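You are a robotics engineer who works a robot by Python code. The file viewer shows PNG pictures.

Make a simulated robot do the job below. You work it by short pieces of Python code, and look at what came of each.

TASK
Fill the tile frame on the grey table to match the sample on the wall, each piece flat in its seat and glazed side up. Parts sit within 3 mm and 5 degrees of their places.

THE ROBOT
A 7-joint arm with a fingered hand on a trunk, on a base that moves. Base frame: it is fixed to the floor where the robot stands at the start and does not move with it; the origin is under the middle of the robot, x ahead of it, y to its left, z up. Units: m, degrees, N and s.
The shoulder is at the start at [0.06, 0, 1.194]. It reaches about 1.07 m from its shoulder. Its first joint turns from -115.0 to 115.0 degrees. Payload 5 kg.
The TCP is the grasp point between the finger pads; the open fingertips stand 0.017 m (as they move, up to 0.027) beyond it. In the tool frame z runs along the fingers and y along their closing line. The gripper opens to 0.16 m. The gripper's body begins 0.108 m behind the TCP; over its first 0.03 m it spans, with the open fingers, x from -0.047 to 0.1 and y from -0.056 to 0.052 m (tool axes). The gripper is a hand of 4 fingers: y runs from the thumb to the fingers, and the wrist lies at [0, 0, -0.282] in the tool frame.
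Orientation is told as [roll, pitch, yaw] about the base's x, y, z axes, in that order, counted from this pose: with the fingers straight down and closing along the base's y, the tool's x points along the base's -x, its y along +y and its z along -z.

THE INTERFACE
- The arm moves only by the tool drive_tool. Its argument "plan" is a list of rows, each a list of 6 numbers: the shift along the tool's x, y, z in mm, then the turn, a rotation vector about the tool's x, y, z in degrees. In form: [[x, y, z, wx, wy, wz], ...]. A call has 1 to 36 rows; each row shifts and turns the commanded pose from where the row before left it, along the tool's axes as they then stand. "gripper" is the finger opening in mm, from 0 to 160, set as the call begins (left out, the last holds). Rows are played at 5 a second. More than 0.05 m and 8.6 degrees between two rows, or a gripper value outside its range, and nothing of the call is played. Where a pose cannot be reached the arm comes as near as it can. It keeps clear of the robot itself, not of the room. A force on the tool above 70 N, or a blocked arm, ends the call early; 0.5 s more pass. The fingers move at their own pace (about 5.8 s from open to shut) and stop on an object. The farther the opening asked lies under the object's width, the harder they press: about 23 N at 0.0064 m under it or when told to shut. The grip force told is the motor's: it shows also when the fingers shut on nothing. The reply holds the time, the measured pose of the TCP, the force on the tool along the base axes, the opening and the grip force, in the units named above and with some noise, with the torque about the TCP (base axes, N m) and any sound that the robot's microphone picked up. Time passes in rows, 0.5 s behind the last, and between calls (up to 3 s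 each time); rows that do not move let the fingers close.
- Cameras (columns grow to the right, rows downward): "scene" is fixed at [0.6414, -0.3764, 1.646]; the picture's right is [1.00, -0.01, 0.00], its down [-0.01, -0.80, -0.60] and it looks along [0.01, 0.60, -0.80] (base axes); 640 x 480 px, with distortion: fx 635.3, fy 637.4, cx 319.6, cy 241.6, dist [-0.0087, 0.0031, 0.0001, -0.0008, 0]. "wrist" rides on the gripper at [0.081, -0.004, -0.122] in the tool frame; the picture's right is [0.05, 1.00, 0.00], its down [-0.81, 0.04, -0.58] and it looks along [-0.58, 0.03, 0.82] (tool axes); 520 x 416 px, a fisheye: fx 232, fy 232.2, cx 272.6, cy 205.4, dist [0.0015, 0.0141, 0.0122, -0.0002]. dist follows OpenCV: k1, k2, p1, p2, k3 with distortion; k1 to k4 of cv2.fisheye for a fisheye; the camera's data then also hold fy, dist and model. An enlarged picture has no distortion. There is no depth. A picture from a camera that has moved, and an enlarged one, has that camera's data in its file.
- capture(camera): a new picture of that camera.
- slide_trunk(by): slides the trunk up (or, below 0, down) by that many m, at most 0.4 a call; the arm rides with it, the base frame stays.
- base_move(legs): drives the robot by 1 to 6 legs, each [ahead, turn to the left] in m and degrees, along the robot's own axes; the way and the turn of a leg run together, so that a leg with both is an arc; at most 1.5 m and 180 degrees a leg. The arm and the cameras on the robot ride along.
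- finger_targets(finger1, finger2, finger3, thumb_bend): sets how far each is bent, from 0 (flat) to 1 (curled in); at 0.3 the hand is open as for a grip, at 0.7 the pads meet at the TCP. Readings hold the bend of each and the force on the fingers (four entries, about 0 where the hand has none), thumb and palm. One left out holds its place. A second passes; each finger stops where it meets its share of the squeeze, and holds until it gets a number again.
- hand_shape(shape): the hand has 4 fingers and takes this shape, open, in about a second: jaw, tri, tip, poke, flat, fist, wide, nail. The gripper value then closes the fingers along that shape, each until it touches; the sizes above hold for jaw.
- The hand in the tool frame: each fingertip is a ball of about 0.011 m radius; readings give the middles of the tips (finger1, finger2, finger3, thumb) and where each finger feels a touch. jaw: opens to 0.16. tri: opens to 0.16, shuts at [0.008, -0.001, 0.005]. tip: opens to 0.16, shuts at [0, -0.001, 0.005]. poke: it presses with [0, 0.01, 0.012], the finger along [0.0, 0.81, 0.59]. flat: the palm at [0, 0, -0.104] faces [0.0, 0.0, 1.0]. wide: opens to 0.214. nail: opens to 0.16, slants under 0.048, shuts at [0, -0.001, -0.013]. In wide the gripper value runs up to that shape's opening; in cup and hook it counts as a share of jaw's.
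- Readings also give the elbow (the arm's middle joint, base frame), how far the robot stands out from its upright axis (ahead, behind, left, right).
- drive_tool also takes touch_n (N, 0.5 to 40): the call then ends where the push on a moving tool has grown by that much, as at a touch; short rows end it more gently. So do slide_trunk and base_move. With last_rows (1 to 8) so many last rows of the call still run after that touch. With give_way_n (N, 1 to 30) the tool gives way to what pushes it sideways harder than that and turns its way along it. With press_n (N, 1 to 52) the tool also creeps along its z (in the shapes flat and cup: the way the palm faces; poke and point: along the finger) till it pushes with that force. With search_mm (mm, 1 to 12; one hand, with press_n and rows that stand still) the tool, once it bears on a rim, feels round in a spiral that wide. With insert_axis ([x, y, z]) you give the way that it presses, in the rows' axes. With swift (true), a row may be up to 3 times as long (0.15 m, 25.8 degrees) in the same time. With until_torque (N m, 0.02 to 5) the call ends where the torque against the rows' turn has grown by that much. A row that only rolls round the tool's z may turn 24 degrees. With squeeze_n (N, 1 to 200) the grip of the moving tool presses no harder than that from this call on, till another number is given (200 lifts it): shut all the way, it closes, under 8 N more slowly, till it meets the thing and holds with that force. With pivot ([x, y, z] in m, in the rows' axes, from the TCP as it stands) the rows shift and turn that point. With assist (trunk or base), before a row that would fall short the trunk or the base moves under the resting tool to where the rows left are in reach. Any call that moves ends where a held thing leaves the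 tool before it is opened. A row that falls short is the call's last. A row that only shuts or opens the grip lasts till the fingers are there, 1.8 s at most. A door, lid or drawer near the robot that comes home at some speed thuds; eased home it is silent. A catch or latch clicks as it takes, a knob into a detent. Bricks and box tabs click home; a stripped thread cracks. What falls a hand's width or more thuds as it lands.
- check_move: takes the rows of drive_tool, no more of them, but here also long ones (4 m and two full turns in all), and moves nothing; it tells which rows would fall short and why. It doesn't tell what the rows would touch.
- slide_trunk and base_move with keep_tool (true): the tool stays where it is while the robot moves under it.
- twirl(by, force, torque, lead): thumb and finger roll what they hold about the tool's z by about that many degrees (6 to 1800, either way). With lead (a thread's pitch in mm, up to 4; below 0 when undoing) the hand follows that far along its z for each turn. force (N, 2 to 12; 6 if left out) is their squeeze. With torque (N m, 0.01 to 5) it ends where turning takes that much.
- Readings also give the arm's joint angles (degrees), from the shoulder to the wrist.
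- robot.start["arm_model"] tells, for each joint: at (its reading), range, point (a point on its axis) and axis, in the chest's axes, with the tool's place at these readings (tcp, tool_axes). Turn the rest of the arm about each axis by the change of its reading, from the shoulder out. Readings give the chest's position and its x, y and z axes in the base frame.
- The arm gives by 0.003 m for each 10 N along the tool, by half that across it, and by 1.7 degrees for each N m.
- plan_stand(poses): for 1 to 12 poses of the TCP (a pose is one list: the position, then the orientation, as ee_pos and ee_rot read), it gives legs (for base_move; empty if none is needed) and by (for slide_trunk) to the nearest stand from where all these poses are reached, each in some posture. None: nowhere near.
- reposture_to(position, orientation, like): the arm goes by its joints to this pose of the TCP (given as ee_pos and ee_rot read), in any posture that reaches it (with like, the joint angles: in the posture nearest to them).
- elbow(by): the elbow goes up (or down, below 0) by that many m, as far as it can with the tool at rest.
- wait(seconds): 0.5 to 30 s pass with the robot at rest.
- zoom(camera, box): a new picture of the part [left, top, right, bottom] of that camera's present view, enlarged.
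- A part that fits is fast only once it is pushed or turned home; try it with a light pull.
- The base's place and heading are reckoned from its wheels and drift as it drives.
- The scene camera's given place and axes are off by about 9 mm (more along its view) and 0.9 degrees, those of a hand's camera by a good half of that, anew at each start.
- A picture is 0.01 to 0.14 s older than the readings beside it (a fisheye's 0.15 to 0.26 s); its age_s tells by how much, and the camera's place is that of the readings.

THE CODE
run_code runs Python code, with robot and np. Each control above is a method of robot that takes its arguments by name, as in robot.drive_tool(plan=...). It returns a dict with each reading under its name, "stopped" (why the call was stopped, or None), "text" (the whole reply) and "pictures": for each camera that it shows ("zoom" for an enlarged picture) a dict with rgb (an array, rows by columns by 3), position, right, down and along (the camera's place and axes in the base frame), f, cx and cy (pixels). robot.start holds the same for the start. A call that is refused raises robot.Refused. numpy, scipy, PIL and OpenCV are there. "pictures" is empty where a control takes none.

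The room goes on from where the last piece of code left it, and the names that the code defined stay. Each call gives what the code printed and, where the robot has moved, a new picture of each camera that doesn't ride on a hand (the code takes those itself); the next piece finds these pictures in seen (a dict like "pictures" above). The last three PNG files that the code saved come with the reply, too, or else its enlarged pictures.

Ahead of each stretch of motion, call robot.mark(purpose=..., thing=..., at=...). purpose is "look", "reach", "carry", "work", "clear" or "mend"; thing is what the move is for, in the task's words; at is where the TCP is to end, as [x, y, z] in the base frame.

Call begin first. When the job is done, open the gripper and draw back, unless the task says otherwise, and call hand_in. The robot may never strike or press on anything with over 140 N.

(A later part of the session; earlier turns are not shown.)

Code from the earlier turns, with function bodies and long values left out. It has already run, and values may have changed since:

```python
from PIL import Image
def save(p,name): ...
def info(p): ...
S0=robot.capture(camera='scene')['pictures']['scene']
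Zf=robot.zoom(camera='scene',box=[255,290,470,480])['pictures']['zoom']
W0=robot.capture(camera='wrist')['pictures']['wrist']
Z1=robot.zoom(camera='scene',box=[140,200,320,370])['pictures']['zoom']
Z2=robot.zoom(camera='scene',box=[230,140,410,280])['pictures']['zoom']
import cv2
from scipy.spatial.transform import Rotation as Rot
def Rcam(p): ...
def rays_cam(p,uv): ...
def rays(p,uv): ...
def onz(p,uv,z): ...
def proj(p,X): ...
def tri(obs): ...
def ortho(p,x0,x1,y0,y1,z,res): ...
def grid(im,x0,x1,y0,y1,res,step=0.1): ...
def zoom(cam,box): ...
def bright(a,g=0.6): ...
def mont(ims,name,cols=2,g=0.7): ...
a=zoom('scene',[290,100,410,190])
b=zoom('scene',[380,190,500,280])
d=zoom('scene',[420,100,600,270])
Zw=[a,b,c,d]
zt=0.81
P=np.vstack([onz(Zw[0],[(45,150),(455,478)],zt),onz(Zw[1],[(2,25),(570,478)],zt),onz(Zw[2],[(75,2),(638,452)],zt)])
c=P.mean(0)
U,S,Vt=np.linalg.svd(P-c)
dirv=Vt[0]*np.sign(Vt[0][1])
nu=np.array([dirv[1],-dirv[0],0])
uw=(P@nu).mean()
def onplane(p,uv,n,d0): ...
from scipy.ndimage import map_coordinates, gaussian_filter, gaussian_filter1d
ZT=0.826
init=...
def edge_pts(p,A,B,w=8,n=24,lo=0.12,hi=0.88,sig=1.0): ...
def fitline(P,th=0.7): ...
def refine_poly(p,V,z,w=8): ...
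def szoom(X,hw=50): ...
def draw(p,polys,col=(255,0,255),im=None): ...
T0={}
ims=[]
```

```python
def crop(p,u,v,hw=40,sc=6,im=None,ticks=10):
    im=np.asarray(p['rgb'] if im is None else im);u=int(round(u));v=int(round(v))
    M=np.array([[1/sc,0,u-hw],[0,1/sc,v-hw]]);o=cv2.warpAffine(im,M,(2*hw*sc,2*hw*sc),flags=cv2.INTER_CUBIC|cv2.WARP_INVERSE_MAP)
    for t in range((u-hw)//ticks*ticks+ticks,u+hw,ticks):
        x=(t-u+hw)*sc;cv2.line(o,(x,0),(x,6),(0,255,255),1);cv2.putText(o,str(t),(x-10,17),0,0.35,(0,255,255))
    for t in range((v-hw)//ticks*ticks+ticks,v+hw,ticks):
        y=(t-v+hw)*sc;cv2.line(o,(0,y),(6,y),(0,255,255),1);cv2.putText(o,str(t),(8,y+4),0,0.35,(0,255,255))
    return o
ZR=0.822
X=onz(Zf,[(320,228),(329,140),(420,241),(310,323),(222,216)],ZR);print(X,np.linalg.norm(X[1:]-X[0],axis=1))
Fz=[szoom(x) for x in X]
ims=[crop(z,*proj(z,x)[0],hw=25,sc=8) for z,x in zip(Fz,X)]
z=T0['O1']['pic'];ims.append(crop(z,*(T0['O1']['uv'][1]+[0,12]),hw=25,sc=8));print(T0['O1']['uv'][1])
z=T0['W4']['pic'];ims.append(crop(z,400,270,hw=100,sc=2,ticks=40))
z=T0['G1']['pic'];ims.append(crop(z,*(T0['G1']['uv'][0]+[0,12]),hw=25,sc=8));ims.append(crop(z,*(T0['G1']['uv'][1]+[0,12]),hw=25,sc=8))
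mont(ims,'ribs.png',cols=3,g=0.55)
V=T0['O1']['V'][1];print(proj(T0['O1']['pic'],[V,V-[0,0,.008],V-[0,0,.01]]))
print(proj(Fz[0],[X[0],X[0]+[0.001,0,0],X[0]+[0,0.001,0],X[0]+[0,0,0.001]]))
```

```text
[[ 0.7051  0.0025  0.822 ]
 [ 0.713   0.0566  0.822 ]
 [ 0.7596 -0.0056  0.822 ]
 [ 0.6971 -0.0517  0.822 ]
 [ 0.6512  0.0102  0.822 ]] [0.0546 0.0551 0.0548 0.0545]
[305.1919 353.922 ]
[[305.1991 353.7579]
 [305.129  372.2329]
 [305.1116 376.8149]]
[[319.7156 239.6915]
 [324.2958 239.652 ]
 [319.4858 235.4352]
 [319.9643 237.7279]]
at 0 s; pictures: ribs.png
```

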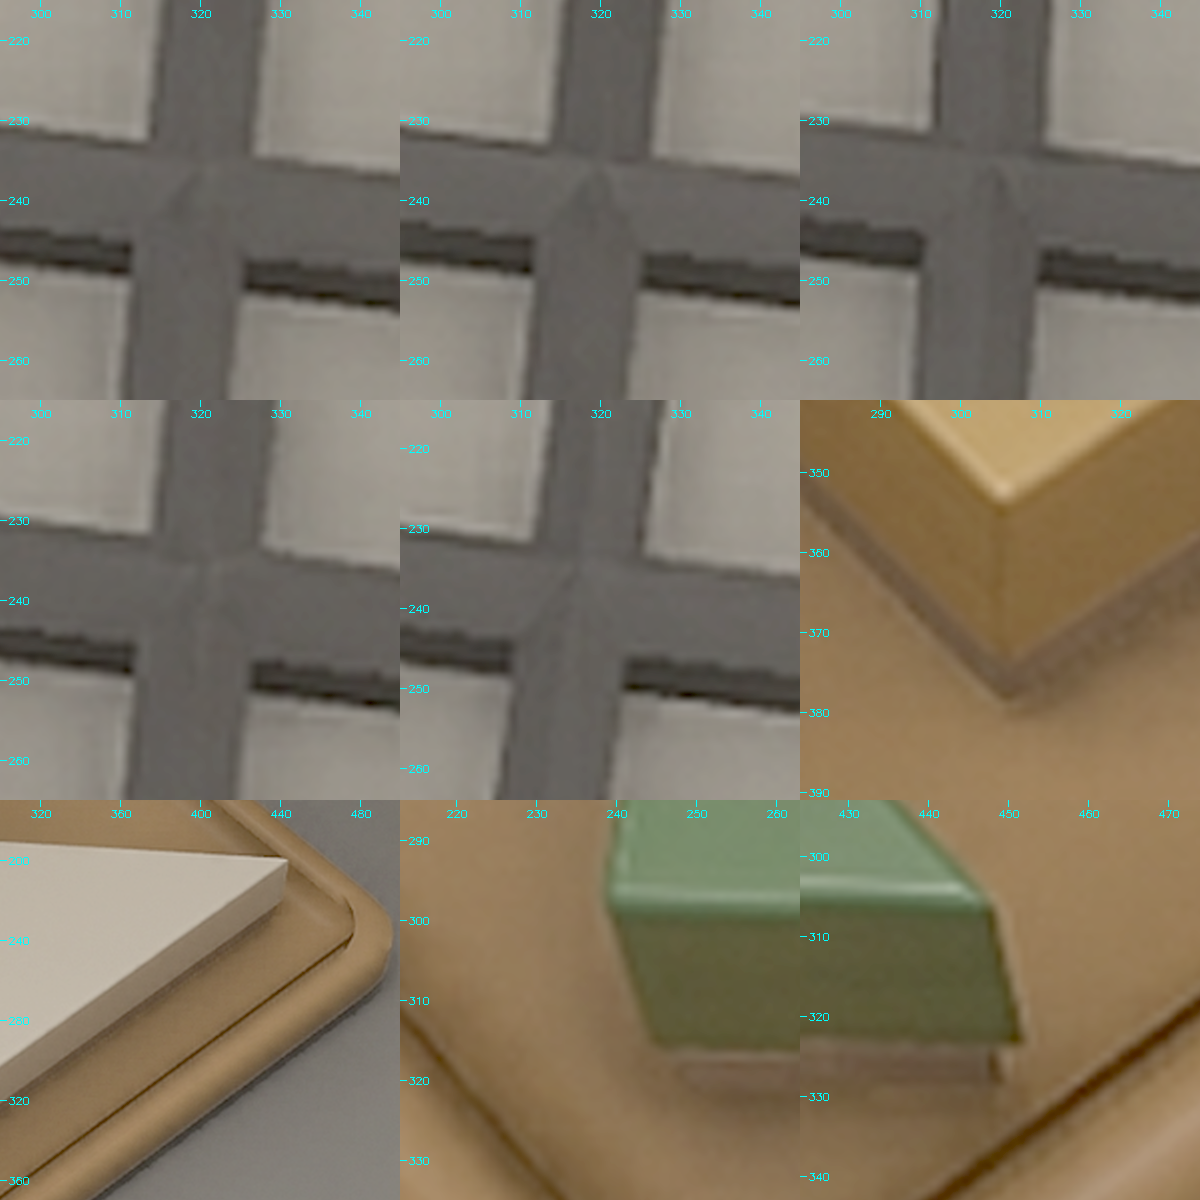

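```python
AM=robot.start['arm_model'];Q0=np.array(AM['at']);PT=np.array(AM['point']);AX=np.array(AM['axis']);AX/=np.linalg.norm(AX,axis=1)[:,None];RNG=np.array(AM['range'])
RB=np.diag([-1.,1,-1])
def Rtool(rpy): return Rot.from_euler('xyz',rpy,degrees=True).as_matrix()@RB
def rpy_of(R): return Rot.from_matrix(R@RB).as_euler('xyz',degrees=True)
def fk(q,chest=np.array([0,0,1.194])):
    R=np.eye(3);t=np.zeros(3);pts=[]
    for i in range(7):
        pts.append(R@PT[i]+t)
        Ri=cv2.Rodrigues(AX[i]*np.radians(q[i]-Q0[i]))[0];t=R@(PT[i]-Ri@PT[i])+t;R=R@Ri
    return R@np.array(AM['tcp'])+t+chest,R@np.array(AM['tool_axes']).T,np.array(pts)+chest
p,R,pts=fk(Q0)
im=np.ascontiguousarray(S0['rgb']).copy();im=cv2.copyMakeBorder(im,0,100,200,0,cv2.BORDER_CONSTANT)
def circ(X,r,col):
    d=X-S0['position'];d/=np.linalg.norm(d);a=np.cross(d,[0,1,0]);a/=np.linalg.norm(a);b=np.cross(d,a);th=np.linspace(0,6.283,40)
    cv2.polylines(im,[(proj(S0,X+r*(np.cos(th)[:,None]*a+np.sin(th)[:,None]*b))+[200,0]).astype(np.int32)],True,col,1)
circ(pts[5],0.05,(255,0,0));circ(pts[5],0.06,(255,0,0));circ(pts[5],0.002,(255,0,0));circ(pts[6],0.04,(0,255,0));circ(p+[0,0,.167],0.04,(0,255,255));circ(p+[0,0,.12],0.05,(255,0,255))
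for f in robot.start['fingertips']: circ(p+R@np.array(f),0.011,(255,255,0))
Image.fromarray(bright(cv2.resize(im[200:,:500],None,fx=2,fy=2))).save('arm.png')
print(robot.check_move(plan=[[-70,360,200,0,0,0]])['text'])
```

```text
every row is in reach
fingertips at the last pose, as now bent (base frame): [[0.532, 0.215, 0.885], [0.562, 0.215, 0.885], [0.592, 0.215, 0.885], [0.562, 0.033, 0.888]]
at 0 s; pictures: scene, arm.png
```

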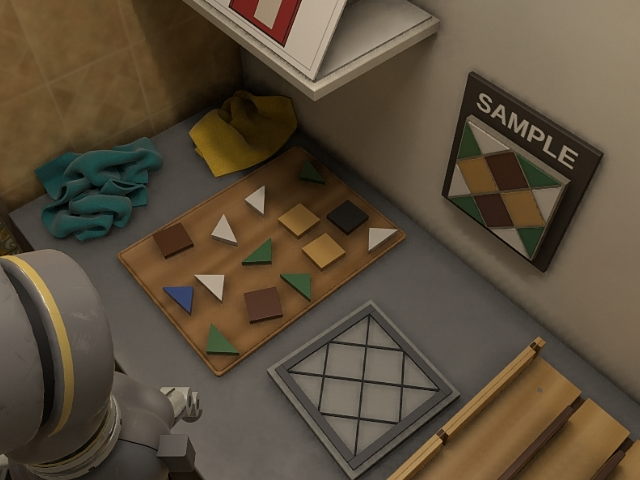

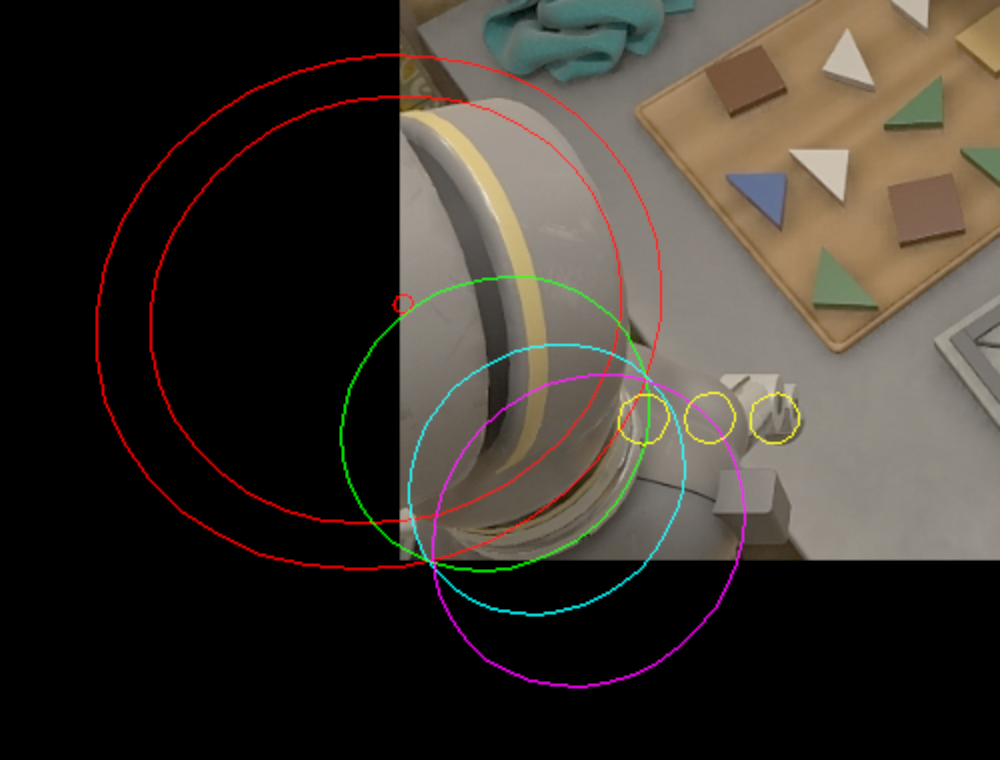

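```python
Ra=zoom('scene',[400,410,480,470]);Rb=zoom('scene',[500,320,580,380]);Rc=zoom('wrist',[305,235,375,305]);Rd=zoom('wrist',[245,160,315,230])
mont([Ra,Rb,Rc,Rd],'rack.png')
```

```text
at 0 s; pictures: rack.png
```

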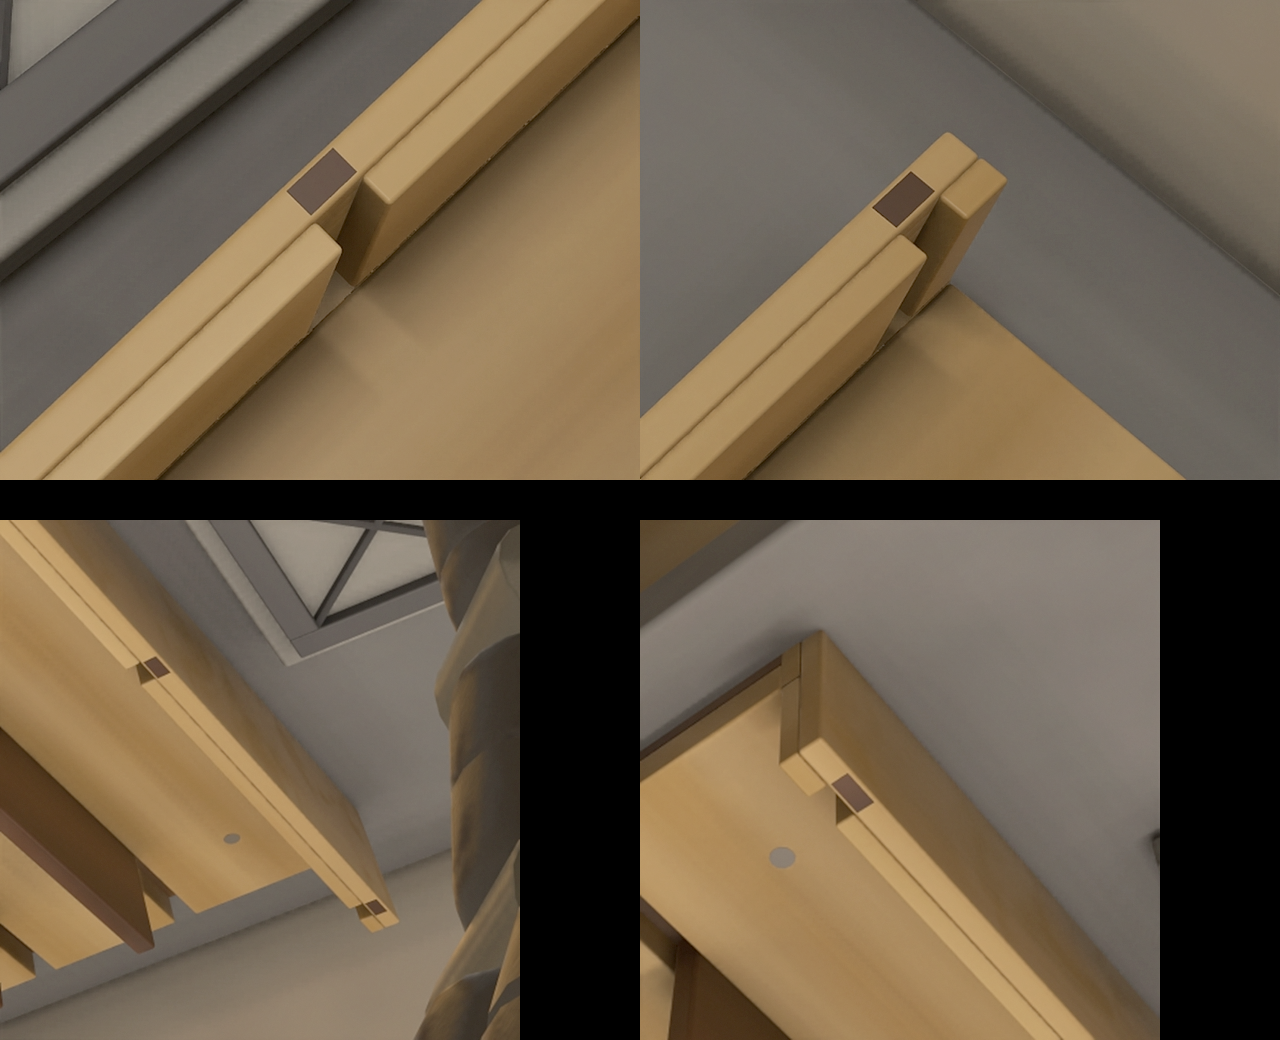

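```python
UV=np.c_[nu,dirv,[0,0,1]]
for a,b in [((Ra,(322,181)),(Rc,(156,148))),((Rb,(263,199)),(Rc,(375,387)))]:
    X,e=tri([a,b]);print(X,X@UV,e)
print(onz(Rd,[(212,273)],X[2])@UV)
FR=dict(c=np.array([0.7051,0.0025]),a=-8.3,p=0.0547,z=0.819)
def rz(a): return Rot.from_euler('z',a,degrees=True).as_matrix()
def dvec(a): return np.array([np.cos(np.radians(a)),np.sin(np.radians(a)),0])
LEG=0.047;SQ=0.05;HT=LEG/2**.5
def model(kind):
    if kind=='t': return np.array([[-2*HT/3,0,0],[HT/3,-HT,0],[HT/3,HT,0]])
    return np.array([[-1,-1,0],[1,-1,0],[1,1,0],[-1,1,0]])*SQ/2
QS={'far':(1,1),'right':(1,-1),'near':(-1,-1),'left':(-1,1)}
WAX={'far':'b','right':'a','near':'b','left':'a'}
def seat(side,col):
    sa,sb=QS[side];p=FR['p'];g=(p-SQ)/2
    if col in 'BO': l=np.array([sa*p/2,sb*p/2,0]);phi=FR['a']
    else:
        ax=WAX[side] if col=='W' else {'a':'b','b':'a'}[WAX[side]]
        l=np.array([sa*(g+LEG/3+(p if ax=='a' else 0)),sb*(g+LEG/3+(p if ax=='b' else 0)),0]);phi=FR['a']+np.degrees(np.arctan2(sb,sa))
    return np.r_[FR['c'],FR['z']]+rz(FR['a'])@l,phi
for s in QS:
    for c in 'WGB': x,ph=seat(s,c);print(s,c,x,x@UV,ph)
```

```text
[ 0.7959 -0.0902  0.8653] [ 0.5452 -0.5868  0.8653] [np.float64(0.001340036500141517), np.float64(0.0013400455208812468)]
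[0.9393 0.0315 0.863 ] [ 0.7332 -0.5879  0.863 ] [np.float64(0.0020918380023975496), np.float64(0.0020918146463946487)]
[[ 0.3383 -0.5873  0.863 ]]
far W [0.7334 0.0719 0.819 ] [ 0.6033 -0.4232  0.819 ] 36.7
far G [0.7797 0.0098 0.819 ] [ 0.598  -0.5004  0.819 ] 36.7
far B [0.7361 0.0256 0.819 ] [ 0.5752 -0.46    0.819 ] -8.3
right W [ 0.7745 -0.0258  0.819 ] [ 0.5708 -0.524   0.819 ] -53.3
right G [ 0.7124 -0.0721  0.819 ] [ 0.4937 -0.5187  0.819 ] -53.3
right B [ 0.7282 -0.0285  0.819 ] [ 0.534  -0.4959  0.819 ] -8.3
near W [ 0.6768 -0.0669  0.819 ] [ 0.47   -0.4915  0.819 ] -143.3
near G [ 0.6305 -0.0048  0.819 ] [ 0.4753 -0.4144  0.819 ] -143.3
near B [ 0.6741 -0.0206  0.819 ] [ 0.4981 -0.4547  0.819 ] -8.3
left W [0.6357 0.0308 0.819 ] [ 0.5025 -0.3907  0.819 ] 126.7
left G [0.6978 0.0771 0.819 ] [ 0.5797 -0.396   0.819 ] 126.7
left B [0.682  0.0335 0.819 ] [ 0.5393 -0.4188  0.819 ] -8.3
at 0 s; pictures: none, as the robot has not moved
```

```python
robot.mark(purpose='reach',thing='first tile',at=[0.50,0.063,0.845])
r=robot.hand_shape(shape='tip');print(r['text'])
LAST=r
w=robot.capture(camera='wrist');print(w['text'],w.keys())
Image.fromarray(bright(w['pictures']['wrist']['rgb'])).resize((1040,832),Image.LANCZOS).save('w.png')
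```

```text
t: 0.9
ee_pos: [0.4911, -0.2354, 1.091]
ee_rot: [0.0, -0.1, 0.1]
wrist_force: [1.1, -0.3, -0.1]
wrist_torque: [0.04, -0.05, 0.02]
opening: 0.1602
finger_force: 0.0
shape: tip
bend: [0.01, 0.3, 0.01, 0.25]
finger forces: [0.0, 0.0, 0.0, 0.0, 0.1, 0.0]
fingertips: [[0.0305, 0.1236, -0.0138], [0.0, 0.09, 0.007], [-0.0305, 0.1241, -0.0136], [0.0002, -0.0928, 0.0043]]
joint angles: [25.8, 15.5, -3.2, 108.0, -17.0, 66.4, -137.6]
elbow: [0.1862, -0.0629, 1.5596]
trunk travel left (down, up): [-0.803, 0.187]
robot x, y, heading: [0.0024, -0.0001, 0.1]
stands out: [0.558, 0.302, 0.345, 0.345]
chest position: [-0.0, 0.0004, 1.1941]
chest axes: [[1.0, 0.0, 0.0], [0.0, 1.0, 0.0], [0.0, 0.0, 1.0]]
taken dict_keys(['stopped', 'text', 'taken', 'pictures'])
at 1 s; pictures: scene, w.png
```

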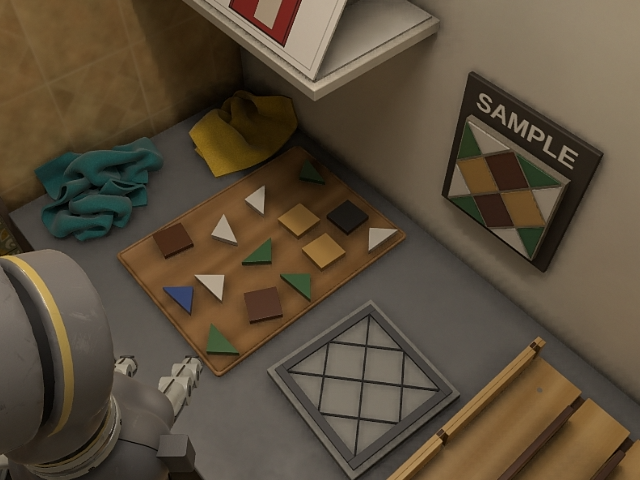

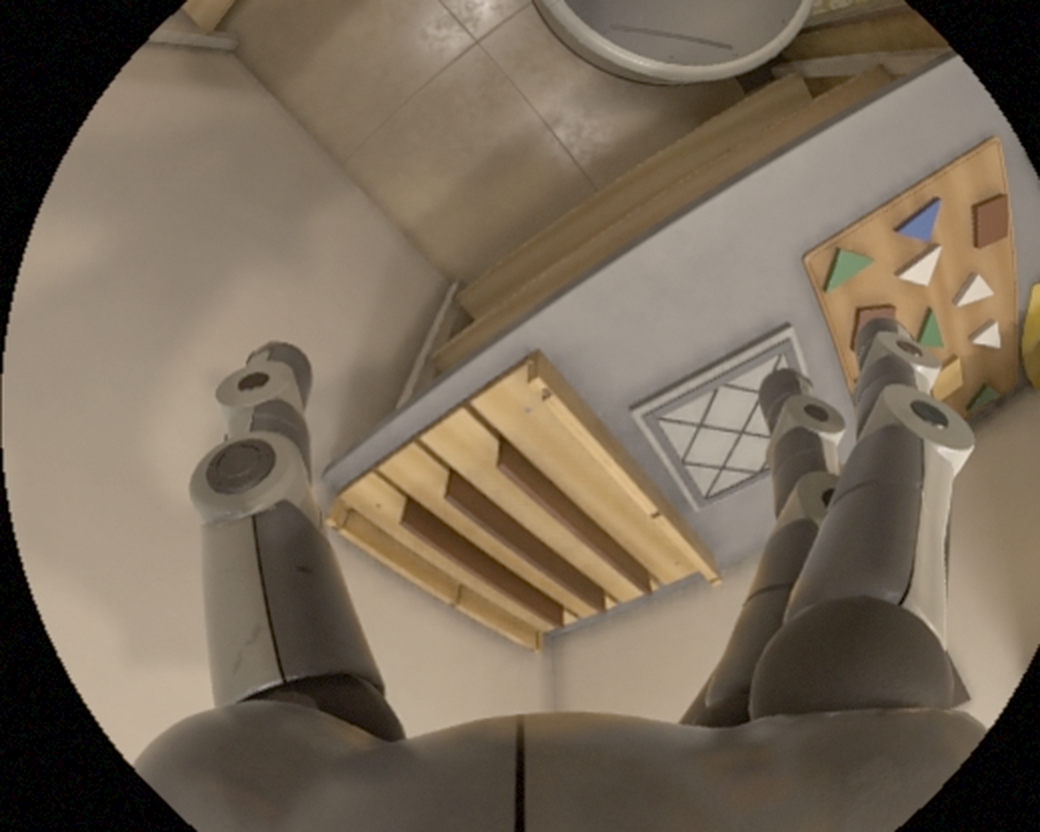

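```python
TIPZ=0.013
def Rg(psi,tau,rho=0): return rz(psi-90)@RB@Rot.from_euler('x',rho,degrees=True).as_matrix()@Rot.from_euler('y',tau,degrees=True).as_matrix()
BOX={'wall':([0.8045,-2,0],[1,2,3]),'shelf':([0.60,-0.283,1.163],[0.81,0.3,1.5]),'sample':([0.778,-0.537,0.926],[0.81,-0.348,1.155]),'rack':([0.32,-0.9,0.8],[0.75,-0.583,0.866]),
     'teal':([0.32,0.01,0.8],[0.57,0.17,0.86]),'yellow':([0.6,-0.02,0.8],[0.8,0.17,0.87]),'lwall':([0,0.17,0],[1,1,3])}
HS=[]
for sx in (-.03,.03):
    for t in np.linspace(0,1,6): HS.append([sx,0.045+t*0.079,-0.104+t*0.09,0.015-0.003*t])
for sy in(-1,1):
    for y,z in((0.05,-0.1),(0.06,-0.07),(0.062,-0.045),(0.055,-0.02),(0.042,0.012)): HS.append([0,sy*y,z,0.014])
for x in(-.03,0,.03):
    for y in(-.037,0,.037):
        for z in(-.12,-.15): HS.append([x,y,z,0.025])
HS+=[[0.081,-0.004,-0.125,0.025],[0,0,-.19,.045],[0,0,-.23,.05],[0,0,-.282,.058]];HS=np.array(HS)
def clearance(p,R,elbow=None):
    C=p+HS[:,:3]@R.T;rad=HS[:,3]
    if elbow is not None:
        w=C[-1];C=np.vstack([C,w+np.linspace(0.1,1,8)[:,None]*(elbow-w)]);rad=np.r_[rad,np.full(8,0.06)]
    C=C@UV;out={}
    for k,(lo,hi) in BOX.items(): out[k]=(np.linalg.norm(np.maximum(0,np.maximum(np.array(lo)-C,C-np.array(hi))),axis=1)-rad).min()
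    return out
def jac(q):
    R=np.eye(3);t=np.zeros(3);P=[];A=[]
    for i in range(7):
        P.append(R@PT[i]+t);A.append(R@AX[i]);Ri=cv2.Rodrigues(AX[i]*np.radians(q[i]-Q0[i]))[0];t=R@(PT[i]-Ri@PT[i])+t;R=R@Ri
    p=R@np.array(AM['tcp'])+t;A=np.array(A);P=np.array(P)
    return p,R@np.array(AM['tool_axes']).T,np.vstack([np.cross(A,p-P).T,A.T]),P
def ik(p,R,q,chest=np.array([0,0,1.194])):
    q=np.array(q,float)
    for _ in range(60):
        pp,RR,J,P=jac(q);e=np.r_[p-chest-pp,Rot.from_matrix(R@RR.T).as_rotvec()]
        Ja=np.vstack([J,[0,0,1,0,0,0,0]]);ea=np.r_[e,-np.radians(q[2]+3)]
        if np.abs(e).max()<2e-4: break
        d=np.linalg.solve(Ja.T@Ja+1e-4*np.eye(7),Ja.T@ea);d*=min(1,0.3/np.abs(d).max());q+=np.degrees(d)
    return q,P[3]+chest,np.abs(e).max()
def wrap(a): return (a+180)%360-180
TILE={}
for k,t in T0.items():
    V=t['V'];c=V.mean(0)
    d=(V[1]+V[2])/2-V[0] if len(V)==3 else V[1]-V[0]+V[2]-V[3]
    TILE[k]=dict(c=c,phi=np.degrees(np.arctan2(d[1],d[0])),kind='t' if len(V)==3 else 's')
def ev(P,psi,tau):
    R=Rg(psi,tau);p=P-R@[0,-0.001,TIPZ];q0=Q0.copy();q0[0]=-np.degrees(np.arctan2(p[1],p[0]));q0[1]=55;q0[3]=75;q0[6]=-137-(psi-90)+(26-q0[0])
    q,el,e=ik(p,R,q0);c=clearance(p,R,el);c2=clearance(p+[0,0,.02],R,el+[0,0,.01]);c={k:min(c[k],c2[k]) for k in c};k=min(c,key=c.get);return q,k,c[k]
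for k in ['G1','G2','G3','G4','W1','W2','W3','W4']:
    t=TILE[k];print('==',k,round(t['phi']))
    for off in ([0,180] if k!='G4' else [0,180,-65,115,65,-115]):
        psi=wrap(t['phi']+off);s=''
        for tau in(-40,-30,-20,-10,0,10,20,30,40):
            q,n,c=ev(t['c']+[0,0,.003],psi,tau);s+=' |%d: %s %d j%d,%d'%(tau,n[:2],c*1000,q[5],q[6])
        print(off,'psi',round(psi),s)
```

```text
== G1 42
0 psi 42  |-40: te 113 j43,70 |-30: te 131 j31,62 |-20: sh 127 j20,41 |-10: sh 124 j17,-3 |0: sh 122 j24,-44 |10: sh 127 j36,-64 |20: sh 146 j49,-77 |30: sh 169 j63,-85 |40: ra 160 j77,-93
180 psi -138  |-40: ra 130 j77,86 |-30: ra 146 j63,94 |-20: sh 148 j49,102 |-10: sh 129 j36,114 |0: sh 124 j24,135 |10: sh 126 j16,176 |20: sh 129 j20,222 |30: sh 135 j31,243 |40: sh 139 j43,251
== G2 -135
0 psi -135  |-40: sh 88 j94,93 |-30: sh 61 j79,101 |-20: sh 29 j65,110 |-10: sh -4 j52,122 |0: sh -25 j41,138 |10: sh -19 j34,160 |20: sh -8 j32,186 |30: sh 2 j37,208 |40: sh 19 j46,221
180 psi 45  |-40: sh 18 j46,41 |-30: sh 1 j37,28 |-20: sh -9 j32,6 |-10: sh -21 j34,-19 |0: sh -27 j41,-41 |10: sh -5 j52,-57 |20: sh 28 j65,-69 |30: sh 60 j79,-78 |40: sh 87 j94,-85
== G3 138
0 psi 138  |-40: ye 55 j43,-273 |-30: ye 50 j25,-253 |-20: ye 45 j13,-200 |-10: sh 32 j20,-140 |0: sh -16 j36,-126 |10: sh -48 j53,-124 |20: sh -59 j70,-126 |30: sh -60 j89,-131 |40: sh -52 j110,-140
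180 psi -42  |-40: sh -52 j110,38 |-30: sh -60 j89,47 |-20: sh -59 j70,53 |-10: sh -49 j53,55 |0: sh -17 j36,53 |10: sh 32 j20,39 |20: sh 83 j13,-20 |30: ye 121 j25,-73 |40: ye 124 j43,-93
== G4 29
0 psi 29  |-40: sh -54 j90,8 |-30: sh -60 j79,8 |-20: sh -60 j70,4 |-10: sh -60 j64,-2 |0: sh -60 j60,-12 |10: sh -60 j60,-24 |20: sh -60 j64,-37 |30: sh -58 j70,-48 |40: sh -46 j78,-58
180 psi -151  |-40: sh -46 j78,121 |-30: sh -57 j70,131 |-20: sh -60 j63,142 |-10: sh -60 j60,155 |0: sh -60 j60,167 |10: sh -60 j63,177 |20: sh -60 j70,185 |30: sh -60 j79,188 |40: sh -55 j90,188
-65 psi -36  |-40: wa -60 j139,28 |-30: wa -60 j132,29 |-20: sh -59 j123,30 |-10: sh -60 j83,47 |0: sh -60 j60,52 |10: sh -60 j40,50 |20: sh -51 j24,36 |30: sh -20 j16,-15 |40: wa 21 j26,-64
115 psi 144  |-40: ye -12 j26,-245 |-30: sh -19 j16,-195 |-20: sh -51 j23,-143 |-10: sh -60 j40,-129 |0: sh -60 j60,-127 |10: sh -60 j83,-132 |20: sh -59 j123,-149 |30: wa -60 j132,-150 |40: wa -60 j139,-151
65 psi 94  |-40: ye -13 j27,43 |-30: sh -31 j20,3 |-20: sh -53 j27,-40 |-10: sh -60 j42,-63 |0: sh -60 j60,-77 |10: sh -60 j81,-88 |20: wa -58 j114,-101 |30: wa -60 j130,-108 |40: wa -60 j138,-111
-115 psi -86  |-40: wa -60 j138,67 |-30: wa -60 j130,71 |-20: wa -58 j114,77 |-10: sh -60 j81,91 |0: sh -60 j60,102 |10: sh -60 j42,116 |20: sh -52 j27,139 |30: sh -31 j20,183 |40: sh 4 j27,223
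== W1 -136
0 psi -136  |-40: sh 106 j72,91 |-30: sh 85 j59,99 |-20: sh 70 j47,109 |-10: sh 69 j35,123 |0: sh 71 j25,146 |10: sh 75 j21,182 |20: sh 81 j25,215 |30: sh 91 j34,233 |40: te 77 j45,241
180 psi 44  |-40: te 29 j46,60 |-30: te 52 j35,52 |-20: sh 79 j25,35 |-10: sh 73 j21,2 |0: sh 69 j25,-33 |10: sh 67 j35,-56 |20: sh 68 j47,-70 |30: sh 83 j59,-80 |40: sh 105 j73,-88
== W2 24
0 psi 24  |-40: sh -8 j66,39 |-30: sh -17 j55,37 |-20: sh -14 j44,30 |-10: sh -13 j36,17 |0: sh -1 j32,-3 |10: sh 13 j33,-28 |20: sh 32 j39,-50 |30: sh 54 j48,-66 |40: sh 75 j59,-77
180 psi -156  |-40: te 73 j59,101 |-30: sh 55 j48,113 |-20: sh 33 j39,129 |-10: sh 15 j33,151 |0: sh 0 j31,176 |10: sh -11 j36,197 |20: sh -13 j44,210 |30: sh -16 j55,217 |40: sh -7 j66,220
== W3 0
0 psi 0  |-40: sh -52 j99,25 |-30: sh -60 j82,31 |-20: sh -60 j67,32 |-10: sh -60 j54,29 |0: sh -60 j42,20 |10: sh -34 j34,2 |20: sh -6 j32,-23 |30: sh 28 j37,-49 |40: ye 40 j47,-69
180 psi -180  |-40: te 14 j47,110 |-30: te 9 j37,129 |-20: sh -5 j32,155 |-10: sh -33 j34,182 |0: sh -60 j42,200 |10: sh -60 j54,209 |20: sh -60 j67,212 |30: sh -60 j82,211 |40: sh -51 j99,206
== W4 -50
0 psi -50  |-40: wa -60 j137,32 |-30: wa -60 j130,31 |-20: sh -60 j121,32 |-10: sh -60 j100,40 |0: sh -60 j68,49 |10: sh -60 j46,49 |20: sh -48 j28,39 |30: sh -9 j17,0 |40: sh 37 j24,-54
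180 psi 130  |-40: sh 37 j24,-234 |-30: sh -9 j17,-180 |-20: sh -48 j28,-140 |-10: sh -60 j46,-129 |0: sh -60 j68,-130 |10: sh -60 j99,-139 |20: sh -60 j121,-147 |30: wa -60 j130,-148 |40: wa -60 j137,-147
at 1 s; pictures: none, as the robot has not moved
```

```python
def ev(P,psi,tau,cz=1.044,rho=0):
    R=Rg(psi,tau,rho);p=P-R@[0,-0.001,TIPZ];q0=Q0.copy();q0[0]=-np.degrees(np.arctan2(p[1],p[0]));q0[1]=45;q0[3]=75;q0[6]=-137-(psi-90)+(26-q0[0])
    q,el,e=ik(p,R,q0,np.array([0,0,cz]));c=clearance(p,R,el);c2=clearance(p+[0,0,.02],R,el+[0,0,.01]);c={k:min(c[k],c2[k]) for k in c};k=min(c,key=c.get);return q,k,c[k]
def row(P,psi,cz,taus=(-40,-30,-20,-10,0,10,20,30,40)):
    s=''
    for tau in taus:
        q,n,c=ev(P,psi,tau,cz);s+=' |%d: %s %d j%d,%d'%(tau,n[:2],c*1000,q[5],q[6])
    return 'psi %d'%round(psi)+s
for cz in (1.044,0.994):
    print(cz);print(row(TILE['G4']['c'],-36,cz,(30,35,40,45)));print(row(TILE['W4']['c'],-50,cz,(30,35,40,45)))
cz=1.02
for k in ['G1','G2','G3','W1','W2','W3','B1','B2','O1','O2']:
    t=TILE[k];print('==',k,round(t['phi']))
    for off in ([0,180] if t['kind']=='t' else [0,90,180,270]):
        psi=wrap(t['phi']+off)
        if psi>-100: print(off,row(t['c']+[0,0,.003],psi,cz,(-30,-20,-10,0,10,20,30)))
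print()
for s in QS:
    for c in 'WGB':
        x,ph=seat(s,c);print('==',s,c)
        for off in ([0,180] if c!='B' else [0,90,270]):
            psi=wrap(ph+off)
            if psi>-100: print(off,row(x+[0,0,.014],psi,cz,(-20,-10,0,10,20,30,40)))
```

```text
1.044
psi -36 |30: sh -8 j24,24 |35: sh 14 j20,2 |40: wa 21 j20,-25 |45: wa 24 j25,-48
psi -50 |30: sh 0 j27,28 |35: sh 23 j22,10 |40: sh 47 j21,-14 |45: sa 50 j24,-39
0.994
psi -36 |30: sh -4 j29,31 |35: sh 17 j24,15 |40: wa 21 j21,-7 |45: wa 24 j23,-32
psi -50 |30: sh 4 j32,33 |35: sh 27 j26,20 |40: sa 48 j23,0 |45: sa 50 j23,-23
== G1 42
0 psi 42 |-30: te 131 j43,15 |-20: sh 127 j40,-6 |-10: sh 124 j43,-29 |0: sh 122 j50,-48 |10: sh 127 j60,-62 |20: sh 146 j71,-74 |30: sh 173 j83,-83
== G2 -135
180 psi 45 |-30: sh 10 j51,2 |-20: sh -9 j51,-14 |-10: sh -21 j55,-31 |0: sh -27 j62,-46 |10: sh -3 j72,-58 |20: sh 30 j83,-69 |30: sh 63 j95,-78
== G3 138
0 psi 138 |-30: ye 50 j21,-182 |-20: ye 45 j29,-147 |-10: sh 32 j43,-134 |0: sh -16 j58,-130 |10: sh -41 j74,-131 |20: sh -45 j90,-135 |30: sh -43 j107,-141
180 psi -42 |-30: sh -43 j107,37 |-20: sh -46 j90,44 |-10: sh -41 j74,48 |0: sh -17 j58,48 |10: sh 32 j43,45 |20: sh 83 j30,32 |30: ye 121 j22,-2
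== W1 -136
180 psi 44 |-30: te 52 j50,17 |-20: sh 79 j46,0 |-10: sh 73 j47,-18 |0: sh 69 j51,-37 |10: sh 67 j59,-53 |20: sh 68 j68,-65 |30: sh 84 j78,-76
== W2 24
0 psi 24 |-30: sh -5 j73,20 |-20: sh -14 j65,14 |-10: sh -13 j59,4 |0: sh -1 j55,-8 |10: sh 13 j55,-23 |20: sh 32 j58,-38 |30: sh 54 j64,-52
== W3 0
0 psi 0 |-30: sh -52 j99,19 |-20: sh -59 j86,21 |-10: sh -53 j74,20 |0: sh -55 j63,15 |10: sh -34 j54,5 |20: sh -6 j49,-8 |30: sh 30 j49,-27
== B1 -77
0 psi -77 |-30: sh -17 j107,55 |-20: sh -18 j89,62 |-10: sh -4 j72,68 |0: sh 36 j56,74 |10: sh 81 j39,79 |20: sh 127 j22,84 |30: sh 153 j4,88
90 psi 13 |-30: sh 3 j69,17 |-20: sh 0 j62,9 |-10: sh 13 j58,-1 |0: sh 34 j56,-15 |10: sh 63 j58,-30 |20: sh 103 j62,-44 |30: sh 147 j69,-57
180 psi 103 |-30: ye 126 j4,-88 |-20: ye 126 j22,-95 |-10: sh 80 j39,-100 |0: sh 35 j56,-105 |10: sh -5 j72,-110 |20: sh -19 j89,-117 |30: sh -18 j107,-124
== B2 -59
0 psi -59 |-30: sh -20 j94,63 |-20: sh -11 j79,69 |-10: te 20 j64,74 |0: te 19 j49,80 |10: te 18 j34,87 |20: te 17 j18,97 |30: te 14 j3,183
90 psi 31 |-30: ye 16 j66,26 |-20: ye 21 j58,18 |-10: ye 27 j52,6 |0: ye 35 j49,-9 |10: ye 40 j50,-27 |20: ye 46 j55,-44 |30: ye 53 j62,-59
180 psi 121 |-30: te -12 j4,3 |-20: te -12 j18,-81 |-10: te -12 j34,-92 |0: te -12 j49,-99 |10: te -12 j64,-104 |20: sh -12 j79,-110 |30: sh -21 j94,-116
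== O1 -51
0 psi -51 |-30: wa -43 j145,15 |-20: sh -51 j109,38 |-10: sh -60 j88,47 |0: sh -56 j69,51 |10: sh -32 j51,51 |20: sh 11 j35,45 |30: sh 62 j21,22
90 psi 39 |-30: sh -30 j63,0 |-20: sh -41 j62,-12 |-10: sh -53 j64,-25 |0: sh -56 j69,-38 |10: sh -48 j76,-49 |20: sh -14 j85,-59 |30: wa 24 j96,-68
180 psi 129 |-30: sh 62 j21,-156 |-20: sh 11 j35,-133 |-10: sh -32 j51,-127 |0: sh -56 j69,-128 |10: sh -60 j88,-132 |20: sh -51 j109,-141 |30: wa -43 j144,-163
== O2 -47
0 psi -47 |-30: wa -54 j137,24 |-20: sh -56 j107,41 |-10: sh -60 j86,49 |0: sh -57 j67,54 |10: sh -34 j50,54 |20: sh 1 j33,49 |30: sh 52 j19,26
90 psi 43 |-30: sh -29 j65,1 |-20: sh -42 j62,-10 |-10: sh -54 j63,-23 |0: sh -57 j68,-35 |10: sh -52 j74,-47 |20: sh -43 j83,-57 |30: sh -31 j92,-66
180 psi 133 |-30: ye 22 j19,-153 |-20: sh 1 j33,-129 |-10: sh -34 j50,-124 |0: sh -57 j67,-125 |10: sh -60 j86,-129 |20: sh -56 j107,-137 |30: wa -54 j136,-155

== far W
0 psi 37 |-20: sh -25 j59,-26 |-10: sh 13 j66,-40 |0: sh 51 j76,-53 |10: sa 51 j88,-64 |20: sa 49 j102,-73 |30: sa 48 j120,-83 |40: ra 44 j143,-94
== far G
0 psi 37 |-20: sh 34 j61,-35 |-10: ra 37 j71,-49 |0: ra 32 j84,-61 |10: ra 25 j101,-72 |20: ra 17 j126,-85 |30: ra 6 j135,-89 |40: ra -3 j139,-91
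== far B
0 psi -8 |-20: ra 4 j87,-1 |-10: ra 0 j80,-5 |0: ra -2 j76,-12 |10: ra -5 j73,-21 |20: ra -7 j74,-30 |30: ra -9 j77,-41 |40: ra -9 j82,-51
90 psi 82 |-20: sh 80 j37,-83 |-10: ra 77 j56,-93 |0: ra 72 j76,-102 |10: ra 65 j98,-111 |20: ra 57 j134,-130 |30: ra 48 j146,-136 |40: ra 27 j170,-161
270 psi -98 |-20: ra 0 j133,49 |-10: ra 3 j98,68 |0: ra 6 j76,77 |10: ra 10 j56,86 |20: ra 14 j37,96 |30: ra 19 j19,114 |40: ra 25 j9,194
== right W
0 psi -53 |-20: ra -12 j142,-1 |-10: ra -12 j105,20 |0: ra -12 j83,25 |10: ra -12 j66,24 |20: ra -12 j53,17 |30: ra -12 j44,1 |40: ra -13 j41,-21
180 psi 127 |-20: ra -8 j53,-162 |-10: ra -8 j66,-155 |0: ra -8 j83,-153 |10: ra -9 j104,-159 |20: ra -9 j124,-167 |30: ra -10 j134,-170 |40: sa -40 j135,-165
== right G
0 psi -53 |-20: ra -12 j106,19 |-10: ra -12 j88,24 |0: ra -12 j73,25 |10: ra -12 j59,20 |20: ra -12 j49,9 |30: ra -12 j43,-8 |40: ra -13 j43,-31
180 psi 127 |-20: ra -2 j49,-170 |-10: ra -3 j59,-159 |0: ra -3 j72,-154 |10: ra -3 j88,-154 |20: ra -4 j106,-160 |30: ra -4 j131,-174 |40: ra -5 j170,-210
== right B
0 psi -8 |-20: ra -9 j83,-2 |-10: ra -12 j77,-8 |0: ra -12 j74,-16 |10: ra -12 j74,-25 |20: ra -12 j76,-35 |30: ra -12 j80,-45 |40: ra -13 j86,-55
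90 psi 82 |-20: ra 46 j36,-91 |-10: ra 41 j55,-98 |0: ra 37 j74,-106 |10: ra 32 j96,-115 |20: ra 24 j127,-131 |30: ra 16 j148,-142 |40: ra 8 j170,-165
270 psi -98 |-20: ra -12 j127,48 |-10: ra -12 j96,64 |0: ra -12 j74,73 |10: ra -12 j55,80 |20: ra -9 j36,88 |30: ra -6 j17,101 |40: ra -4 j5,214
== near W
180 psi 37 |-20: ra 52 j47,-31 |-10: ra 46 j56,-49 |0: ra 40 j68,-62 |10: ra 34 j81,-73 |20: ra 25 j97,-83 |30: ra 15 j114,-93 |40: ra 1 j136,-105
== near G
180 psi 37 |-20: sh 67 j46,-21 |-10: sh 87 j52,-40 |0: ra 118 j62,-55 |10: ra 110 j73,-67 |20: ra 98 j86,-77 |30: ra 74 j100,-86 |40: ra 51 j115,-94
== near B
0 psi -8 |-20: ra 9 j75,3 |-10: ra 5 j70,-3 |0: ra 2 j67,-13 |10: ra 0 j66,-24 |20: ra -2 j69,-36 |30: ra -3 j74,-47 |40: ra -4 j80,-58
90 psi 82 |-20: ra 87 j30,-87 |-10: ra 83 j49,-96 |0: ra 77 j67,-103 |10: ra 70 j86,-110 |20: ra 62 j107,-120 |30: ra 50 j135,-136 |40: ra 29 j190,-185
270 psi -98 |-20: ra 5 j107,59 |-10: ra 8 j86,69 |0: ra 11 j67,76 |10: ra 15 j48,83 |20: ra 20 j30,91 |30: ra 25 j12,110 |40: ra 30 j9,237
== left W
0 psi 127 |-20: ra 120 j37,-160 |-10: ra 120 j48,-147 |0: sh 87 j62,-141 |10: sh 56 j77,-141 |20: sh 34 j93,-144 |30: sh 19 j111,-151 |40: sh 15 j132,-164
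180 psi -53 |-20: sh 35 j93,35 |-10: ra 53 j77,38 |0: ra 53 j62,37 |10: ra 53 j49,32 |20: ra 54 j37,18 |30: ra 54 j31,-7 |40: ra 55 j34,-40
== left G
0 psi 127 |-20: sh 105 j41,-152 |-10: sh 72 j54,-142 |0: sh 44 j70,-140 |10: sh 20 j88,-143 |20: sh 2 j108,-150 |30: sa -6 j139,-169 |40: sa -48 j184,-211
180 psi -53 |-20: sh 3 j108,29 |-10: sh 22 j88,36 |0: sh 45 j70,39 |10: ra 48 j55,36 |20: ra 49 j41,27 |30: ra 49 j31,5 |40: ra 50 j30,-28
== left B
0 psi -8 |-20: sh -2 j79,5 |-10: sh 37 j73,0 |0: ra 38 j68,-8 |10: ra 35 j66,-19 |20: ra 33 j67,-31 |30: ra 32 j70,-43 |40: ra 31 j76,-54
90 psi 82 |-20: sh 85 j32,-78 |-10: sh 77 j50,-90 |0: sh 82 j68,-98 |10: sh 90 j87,-106 |20: ra 92 j108,-116 |30: ra 72 j139,-134 |40: ra 51 j189,-179
270 psi -98 |-20: ra 41 j108,63 |-10: ra 44 j87,72 |0: ra 47 j68,81 |10: ra 51 j50,89 |20: ra 55 j32,100 |30: ra 60 j15,126 |40: ra 66 j12,216
at 1 s; pictures: none, as the robot has not moved
```

```python
CAL={'scene':np.zeros(6),'wrist':np.zeros(6)}
G=dict(zt=0.826,sq=0.05,leg=0.047,w=0.0014,h1=0.002,h2=0.0035)
def cp(p,cal=None,extra=None):
    c=(CAL if cal is None else cal)[p['cam']];c=c if extra is None else c+extra
    R=Rcam(p);R2=R@cv2.Rodrigues(c[3:].copy())[0];q=dict(p);q['position']=np.array(p['position'])+R@c[:3];q['right'],q['down'],q['along']=R2.T;return q
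def zoom(cam,box):
    p=robot.zoom(camera=cam,box=[float(b) for b in box])['pictures']['zoom'];p['cam']=cam;p['_g']=gaussian_filter(np.asarray(p['rgb']).astype(np.float32),(1,1,0));return p
def cap(cam):
    p=robot.capture(camera=cam)['pictures'][cam];p['cam']=cam;return p
S0['cam']='scene'
def szoom(X,hw=50):
    u,v=proj(cp(S0),np.array(X))[0];hh=hw*.75;u=np.clip(u,hw,640-hw);v=np.clip(v,hh,480-hh);return zoom('scene',[u-hw,v-hh,u+hw,v+hh])
def wzoom(w,X,m=6,minhw=30):
    uv=proj(cp(w),np.atleast_2d(X));lo=uv.min(0);hi=uv.max(0);c=(lo+hi)/2;hw=min(max((hi-lo).max()/2+m,minhw),200)
    c=np.clip(c,hw,np.array([520,416])-hw);return zoom('wrist',[c[0]-hw,c[1]-hw,c[0]+hw,c[1]+hw])
def model(kind,g=None):
    g=G if g is None else g
    if kind=='t': h=g['leg']/2**.5;return np.array([[-2*h/3,0,0],[h/3,-h,0],[h/3,h,0]])
    return np.array([[-1,-1,0],[1,-1,0],[1,1,0],[-1,1,0]])*g['sq']/2
def rz(a):
    c,s=np.cos(np.radians(a)),np.sin(np.radians(a));return np.array([[c,-s,0],[s,c,0],[0,0,1]])
def tileV(t,g=None):
    g=G if g is None else g
    return model(t['kind'],g)@rz(t['phi']).T+[t['c'][0],t['c'][1],g['zt']]
RIBS=[(ax,k,j) for ax in (0,1) for k in(-1,0,1) for j in (range(-2,2) if k==0 else range(-1,1))]
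def ribseg(rb,side,cam,fr=None,g=None):
    fr=FR if fr is None else fr;g=G if g is None else g
    ax,k,j=rb;R=rz(fr['a']);d=R[:,ax];n=R[:,1-ax]*side;o=np.r_[fr['c'],fr['z']]+R[:,1-ax]*k*fr['p']
    s=(cam-o)@n;H=cam[2]-o[2]
    cands=[(g['w'],0),(g['w'],g['h1']),(0,g['h2'])];a,h=max(cands,key=lambda c:s+(c[0]-s)*H/(H-c[1]))
    o=o+n*a+[0,0,h];return o+d*fr['p']*j,o+d*fr['p']*(j+1)
def meas(p,A,B,w=6,minfrac=0.5,ming=1.0,lo=0.12,hi=0.88):
    c=cp(p)
    if min((A-c['position'])@c['along'],(B-c['position'])@c['along'])<0.02: return None
    P=edge_pts(c,A,B,w=w,lo=lo,hi=hi);P=P[P[:,2]>ming]
    if len(P)<max(24*minfrac,4): return None
    L,inl=fitline(P[:,:2],0.6)
    if inl.sum()<24*minfrac: return None
    Q=P[inl,:2][[0,-1]];return Q-np.outer(Q@L[:2]+L[2],L[:2])
OBS=[]
def light(p): return {k:v for k,v in p.items() if k not in('rgb','_g')}
def obs_tile(p,k,shot,w=6,store=OBS):
    V=tileV(TILE[k]);out=[]
    for i in range(len(V)):
        Q=meas(p,V[i],V[(i+1)%len(V)],w)
        if Q is not None: out.append(dict(p=light(p),shot=shot,what=('tile',k,i),uv=Q,d=rays_cam(p,Q)))
    store+=out;return out
def obs_frame(p,shot,w=5,store=OBS,ok=None):
    out=[];cam=cp(p)['position']
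    for rb in RIBS:
        for side in(-1,1):
            if ok is not None and not ok(rb,side): continue
            Q=meas(p,*ribseg(rb,side,cam),w=w,ming=4,lo=0.16,hi=0.84)
            if Q is not None: out.append(dict(p=light(p),shot=shot,what=('rib',rb,side),uv=Q,d=rays_cam(p,Q)))
    store+=out;return out
def drawobs(p,os,im=None):
    im=np.ascontiguousarray(p['rgb']).copy() if im is None else im
    for o in os: cv2.line(im,tuple(int(x) for x in np.round(o['uv'][0]*16)),tuple(int(x) for x in np.round(o['uv'][1]*16)),(255,0,255),1,cv2.LINE_AA,4)
    return im
ims=[]
for k in TILE:
    z=szoom(TILE[k]['c']);o=obs_tile(z,k,'S',w=4)
FR['z']=0.8205
z=szoom(np.r_[FR['c'],FR['z']],hw=100);o=obs_frame(z,'S',w=3);ims.append(drawobs(z,o));print(len(o))
w=cap('wrist');SH={}
SH['w0']=[wzoom(w,tileV(TILE[k]),m=15) for k in('G1','W1','G3')]+[wzoom(w,np.r_[FR['c'],FR['z']],minhw=45)]
for z in SH['w0']: ims.append(draw(cp(z),[tileV(t) for t in TILE.values()]+[ribseg(rb,1,z['position']) for rb in RIBS]))
mont(ims,'o.png',cols=3)
```

```text
32
at 1 s; pictures: o.png
```

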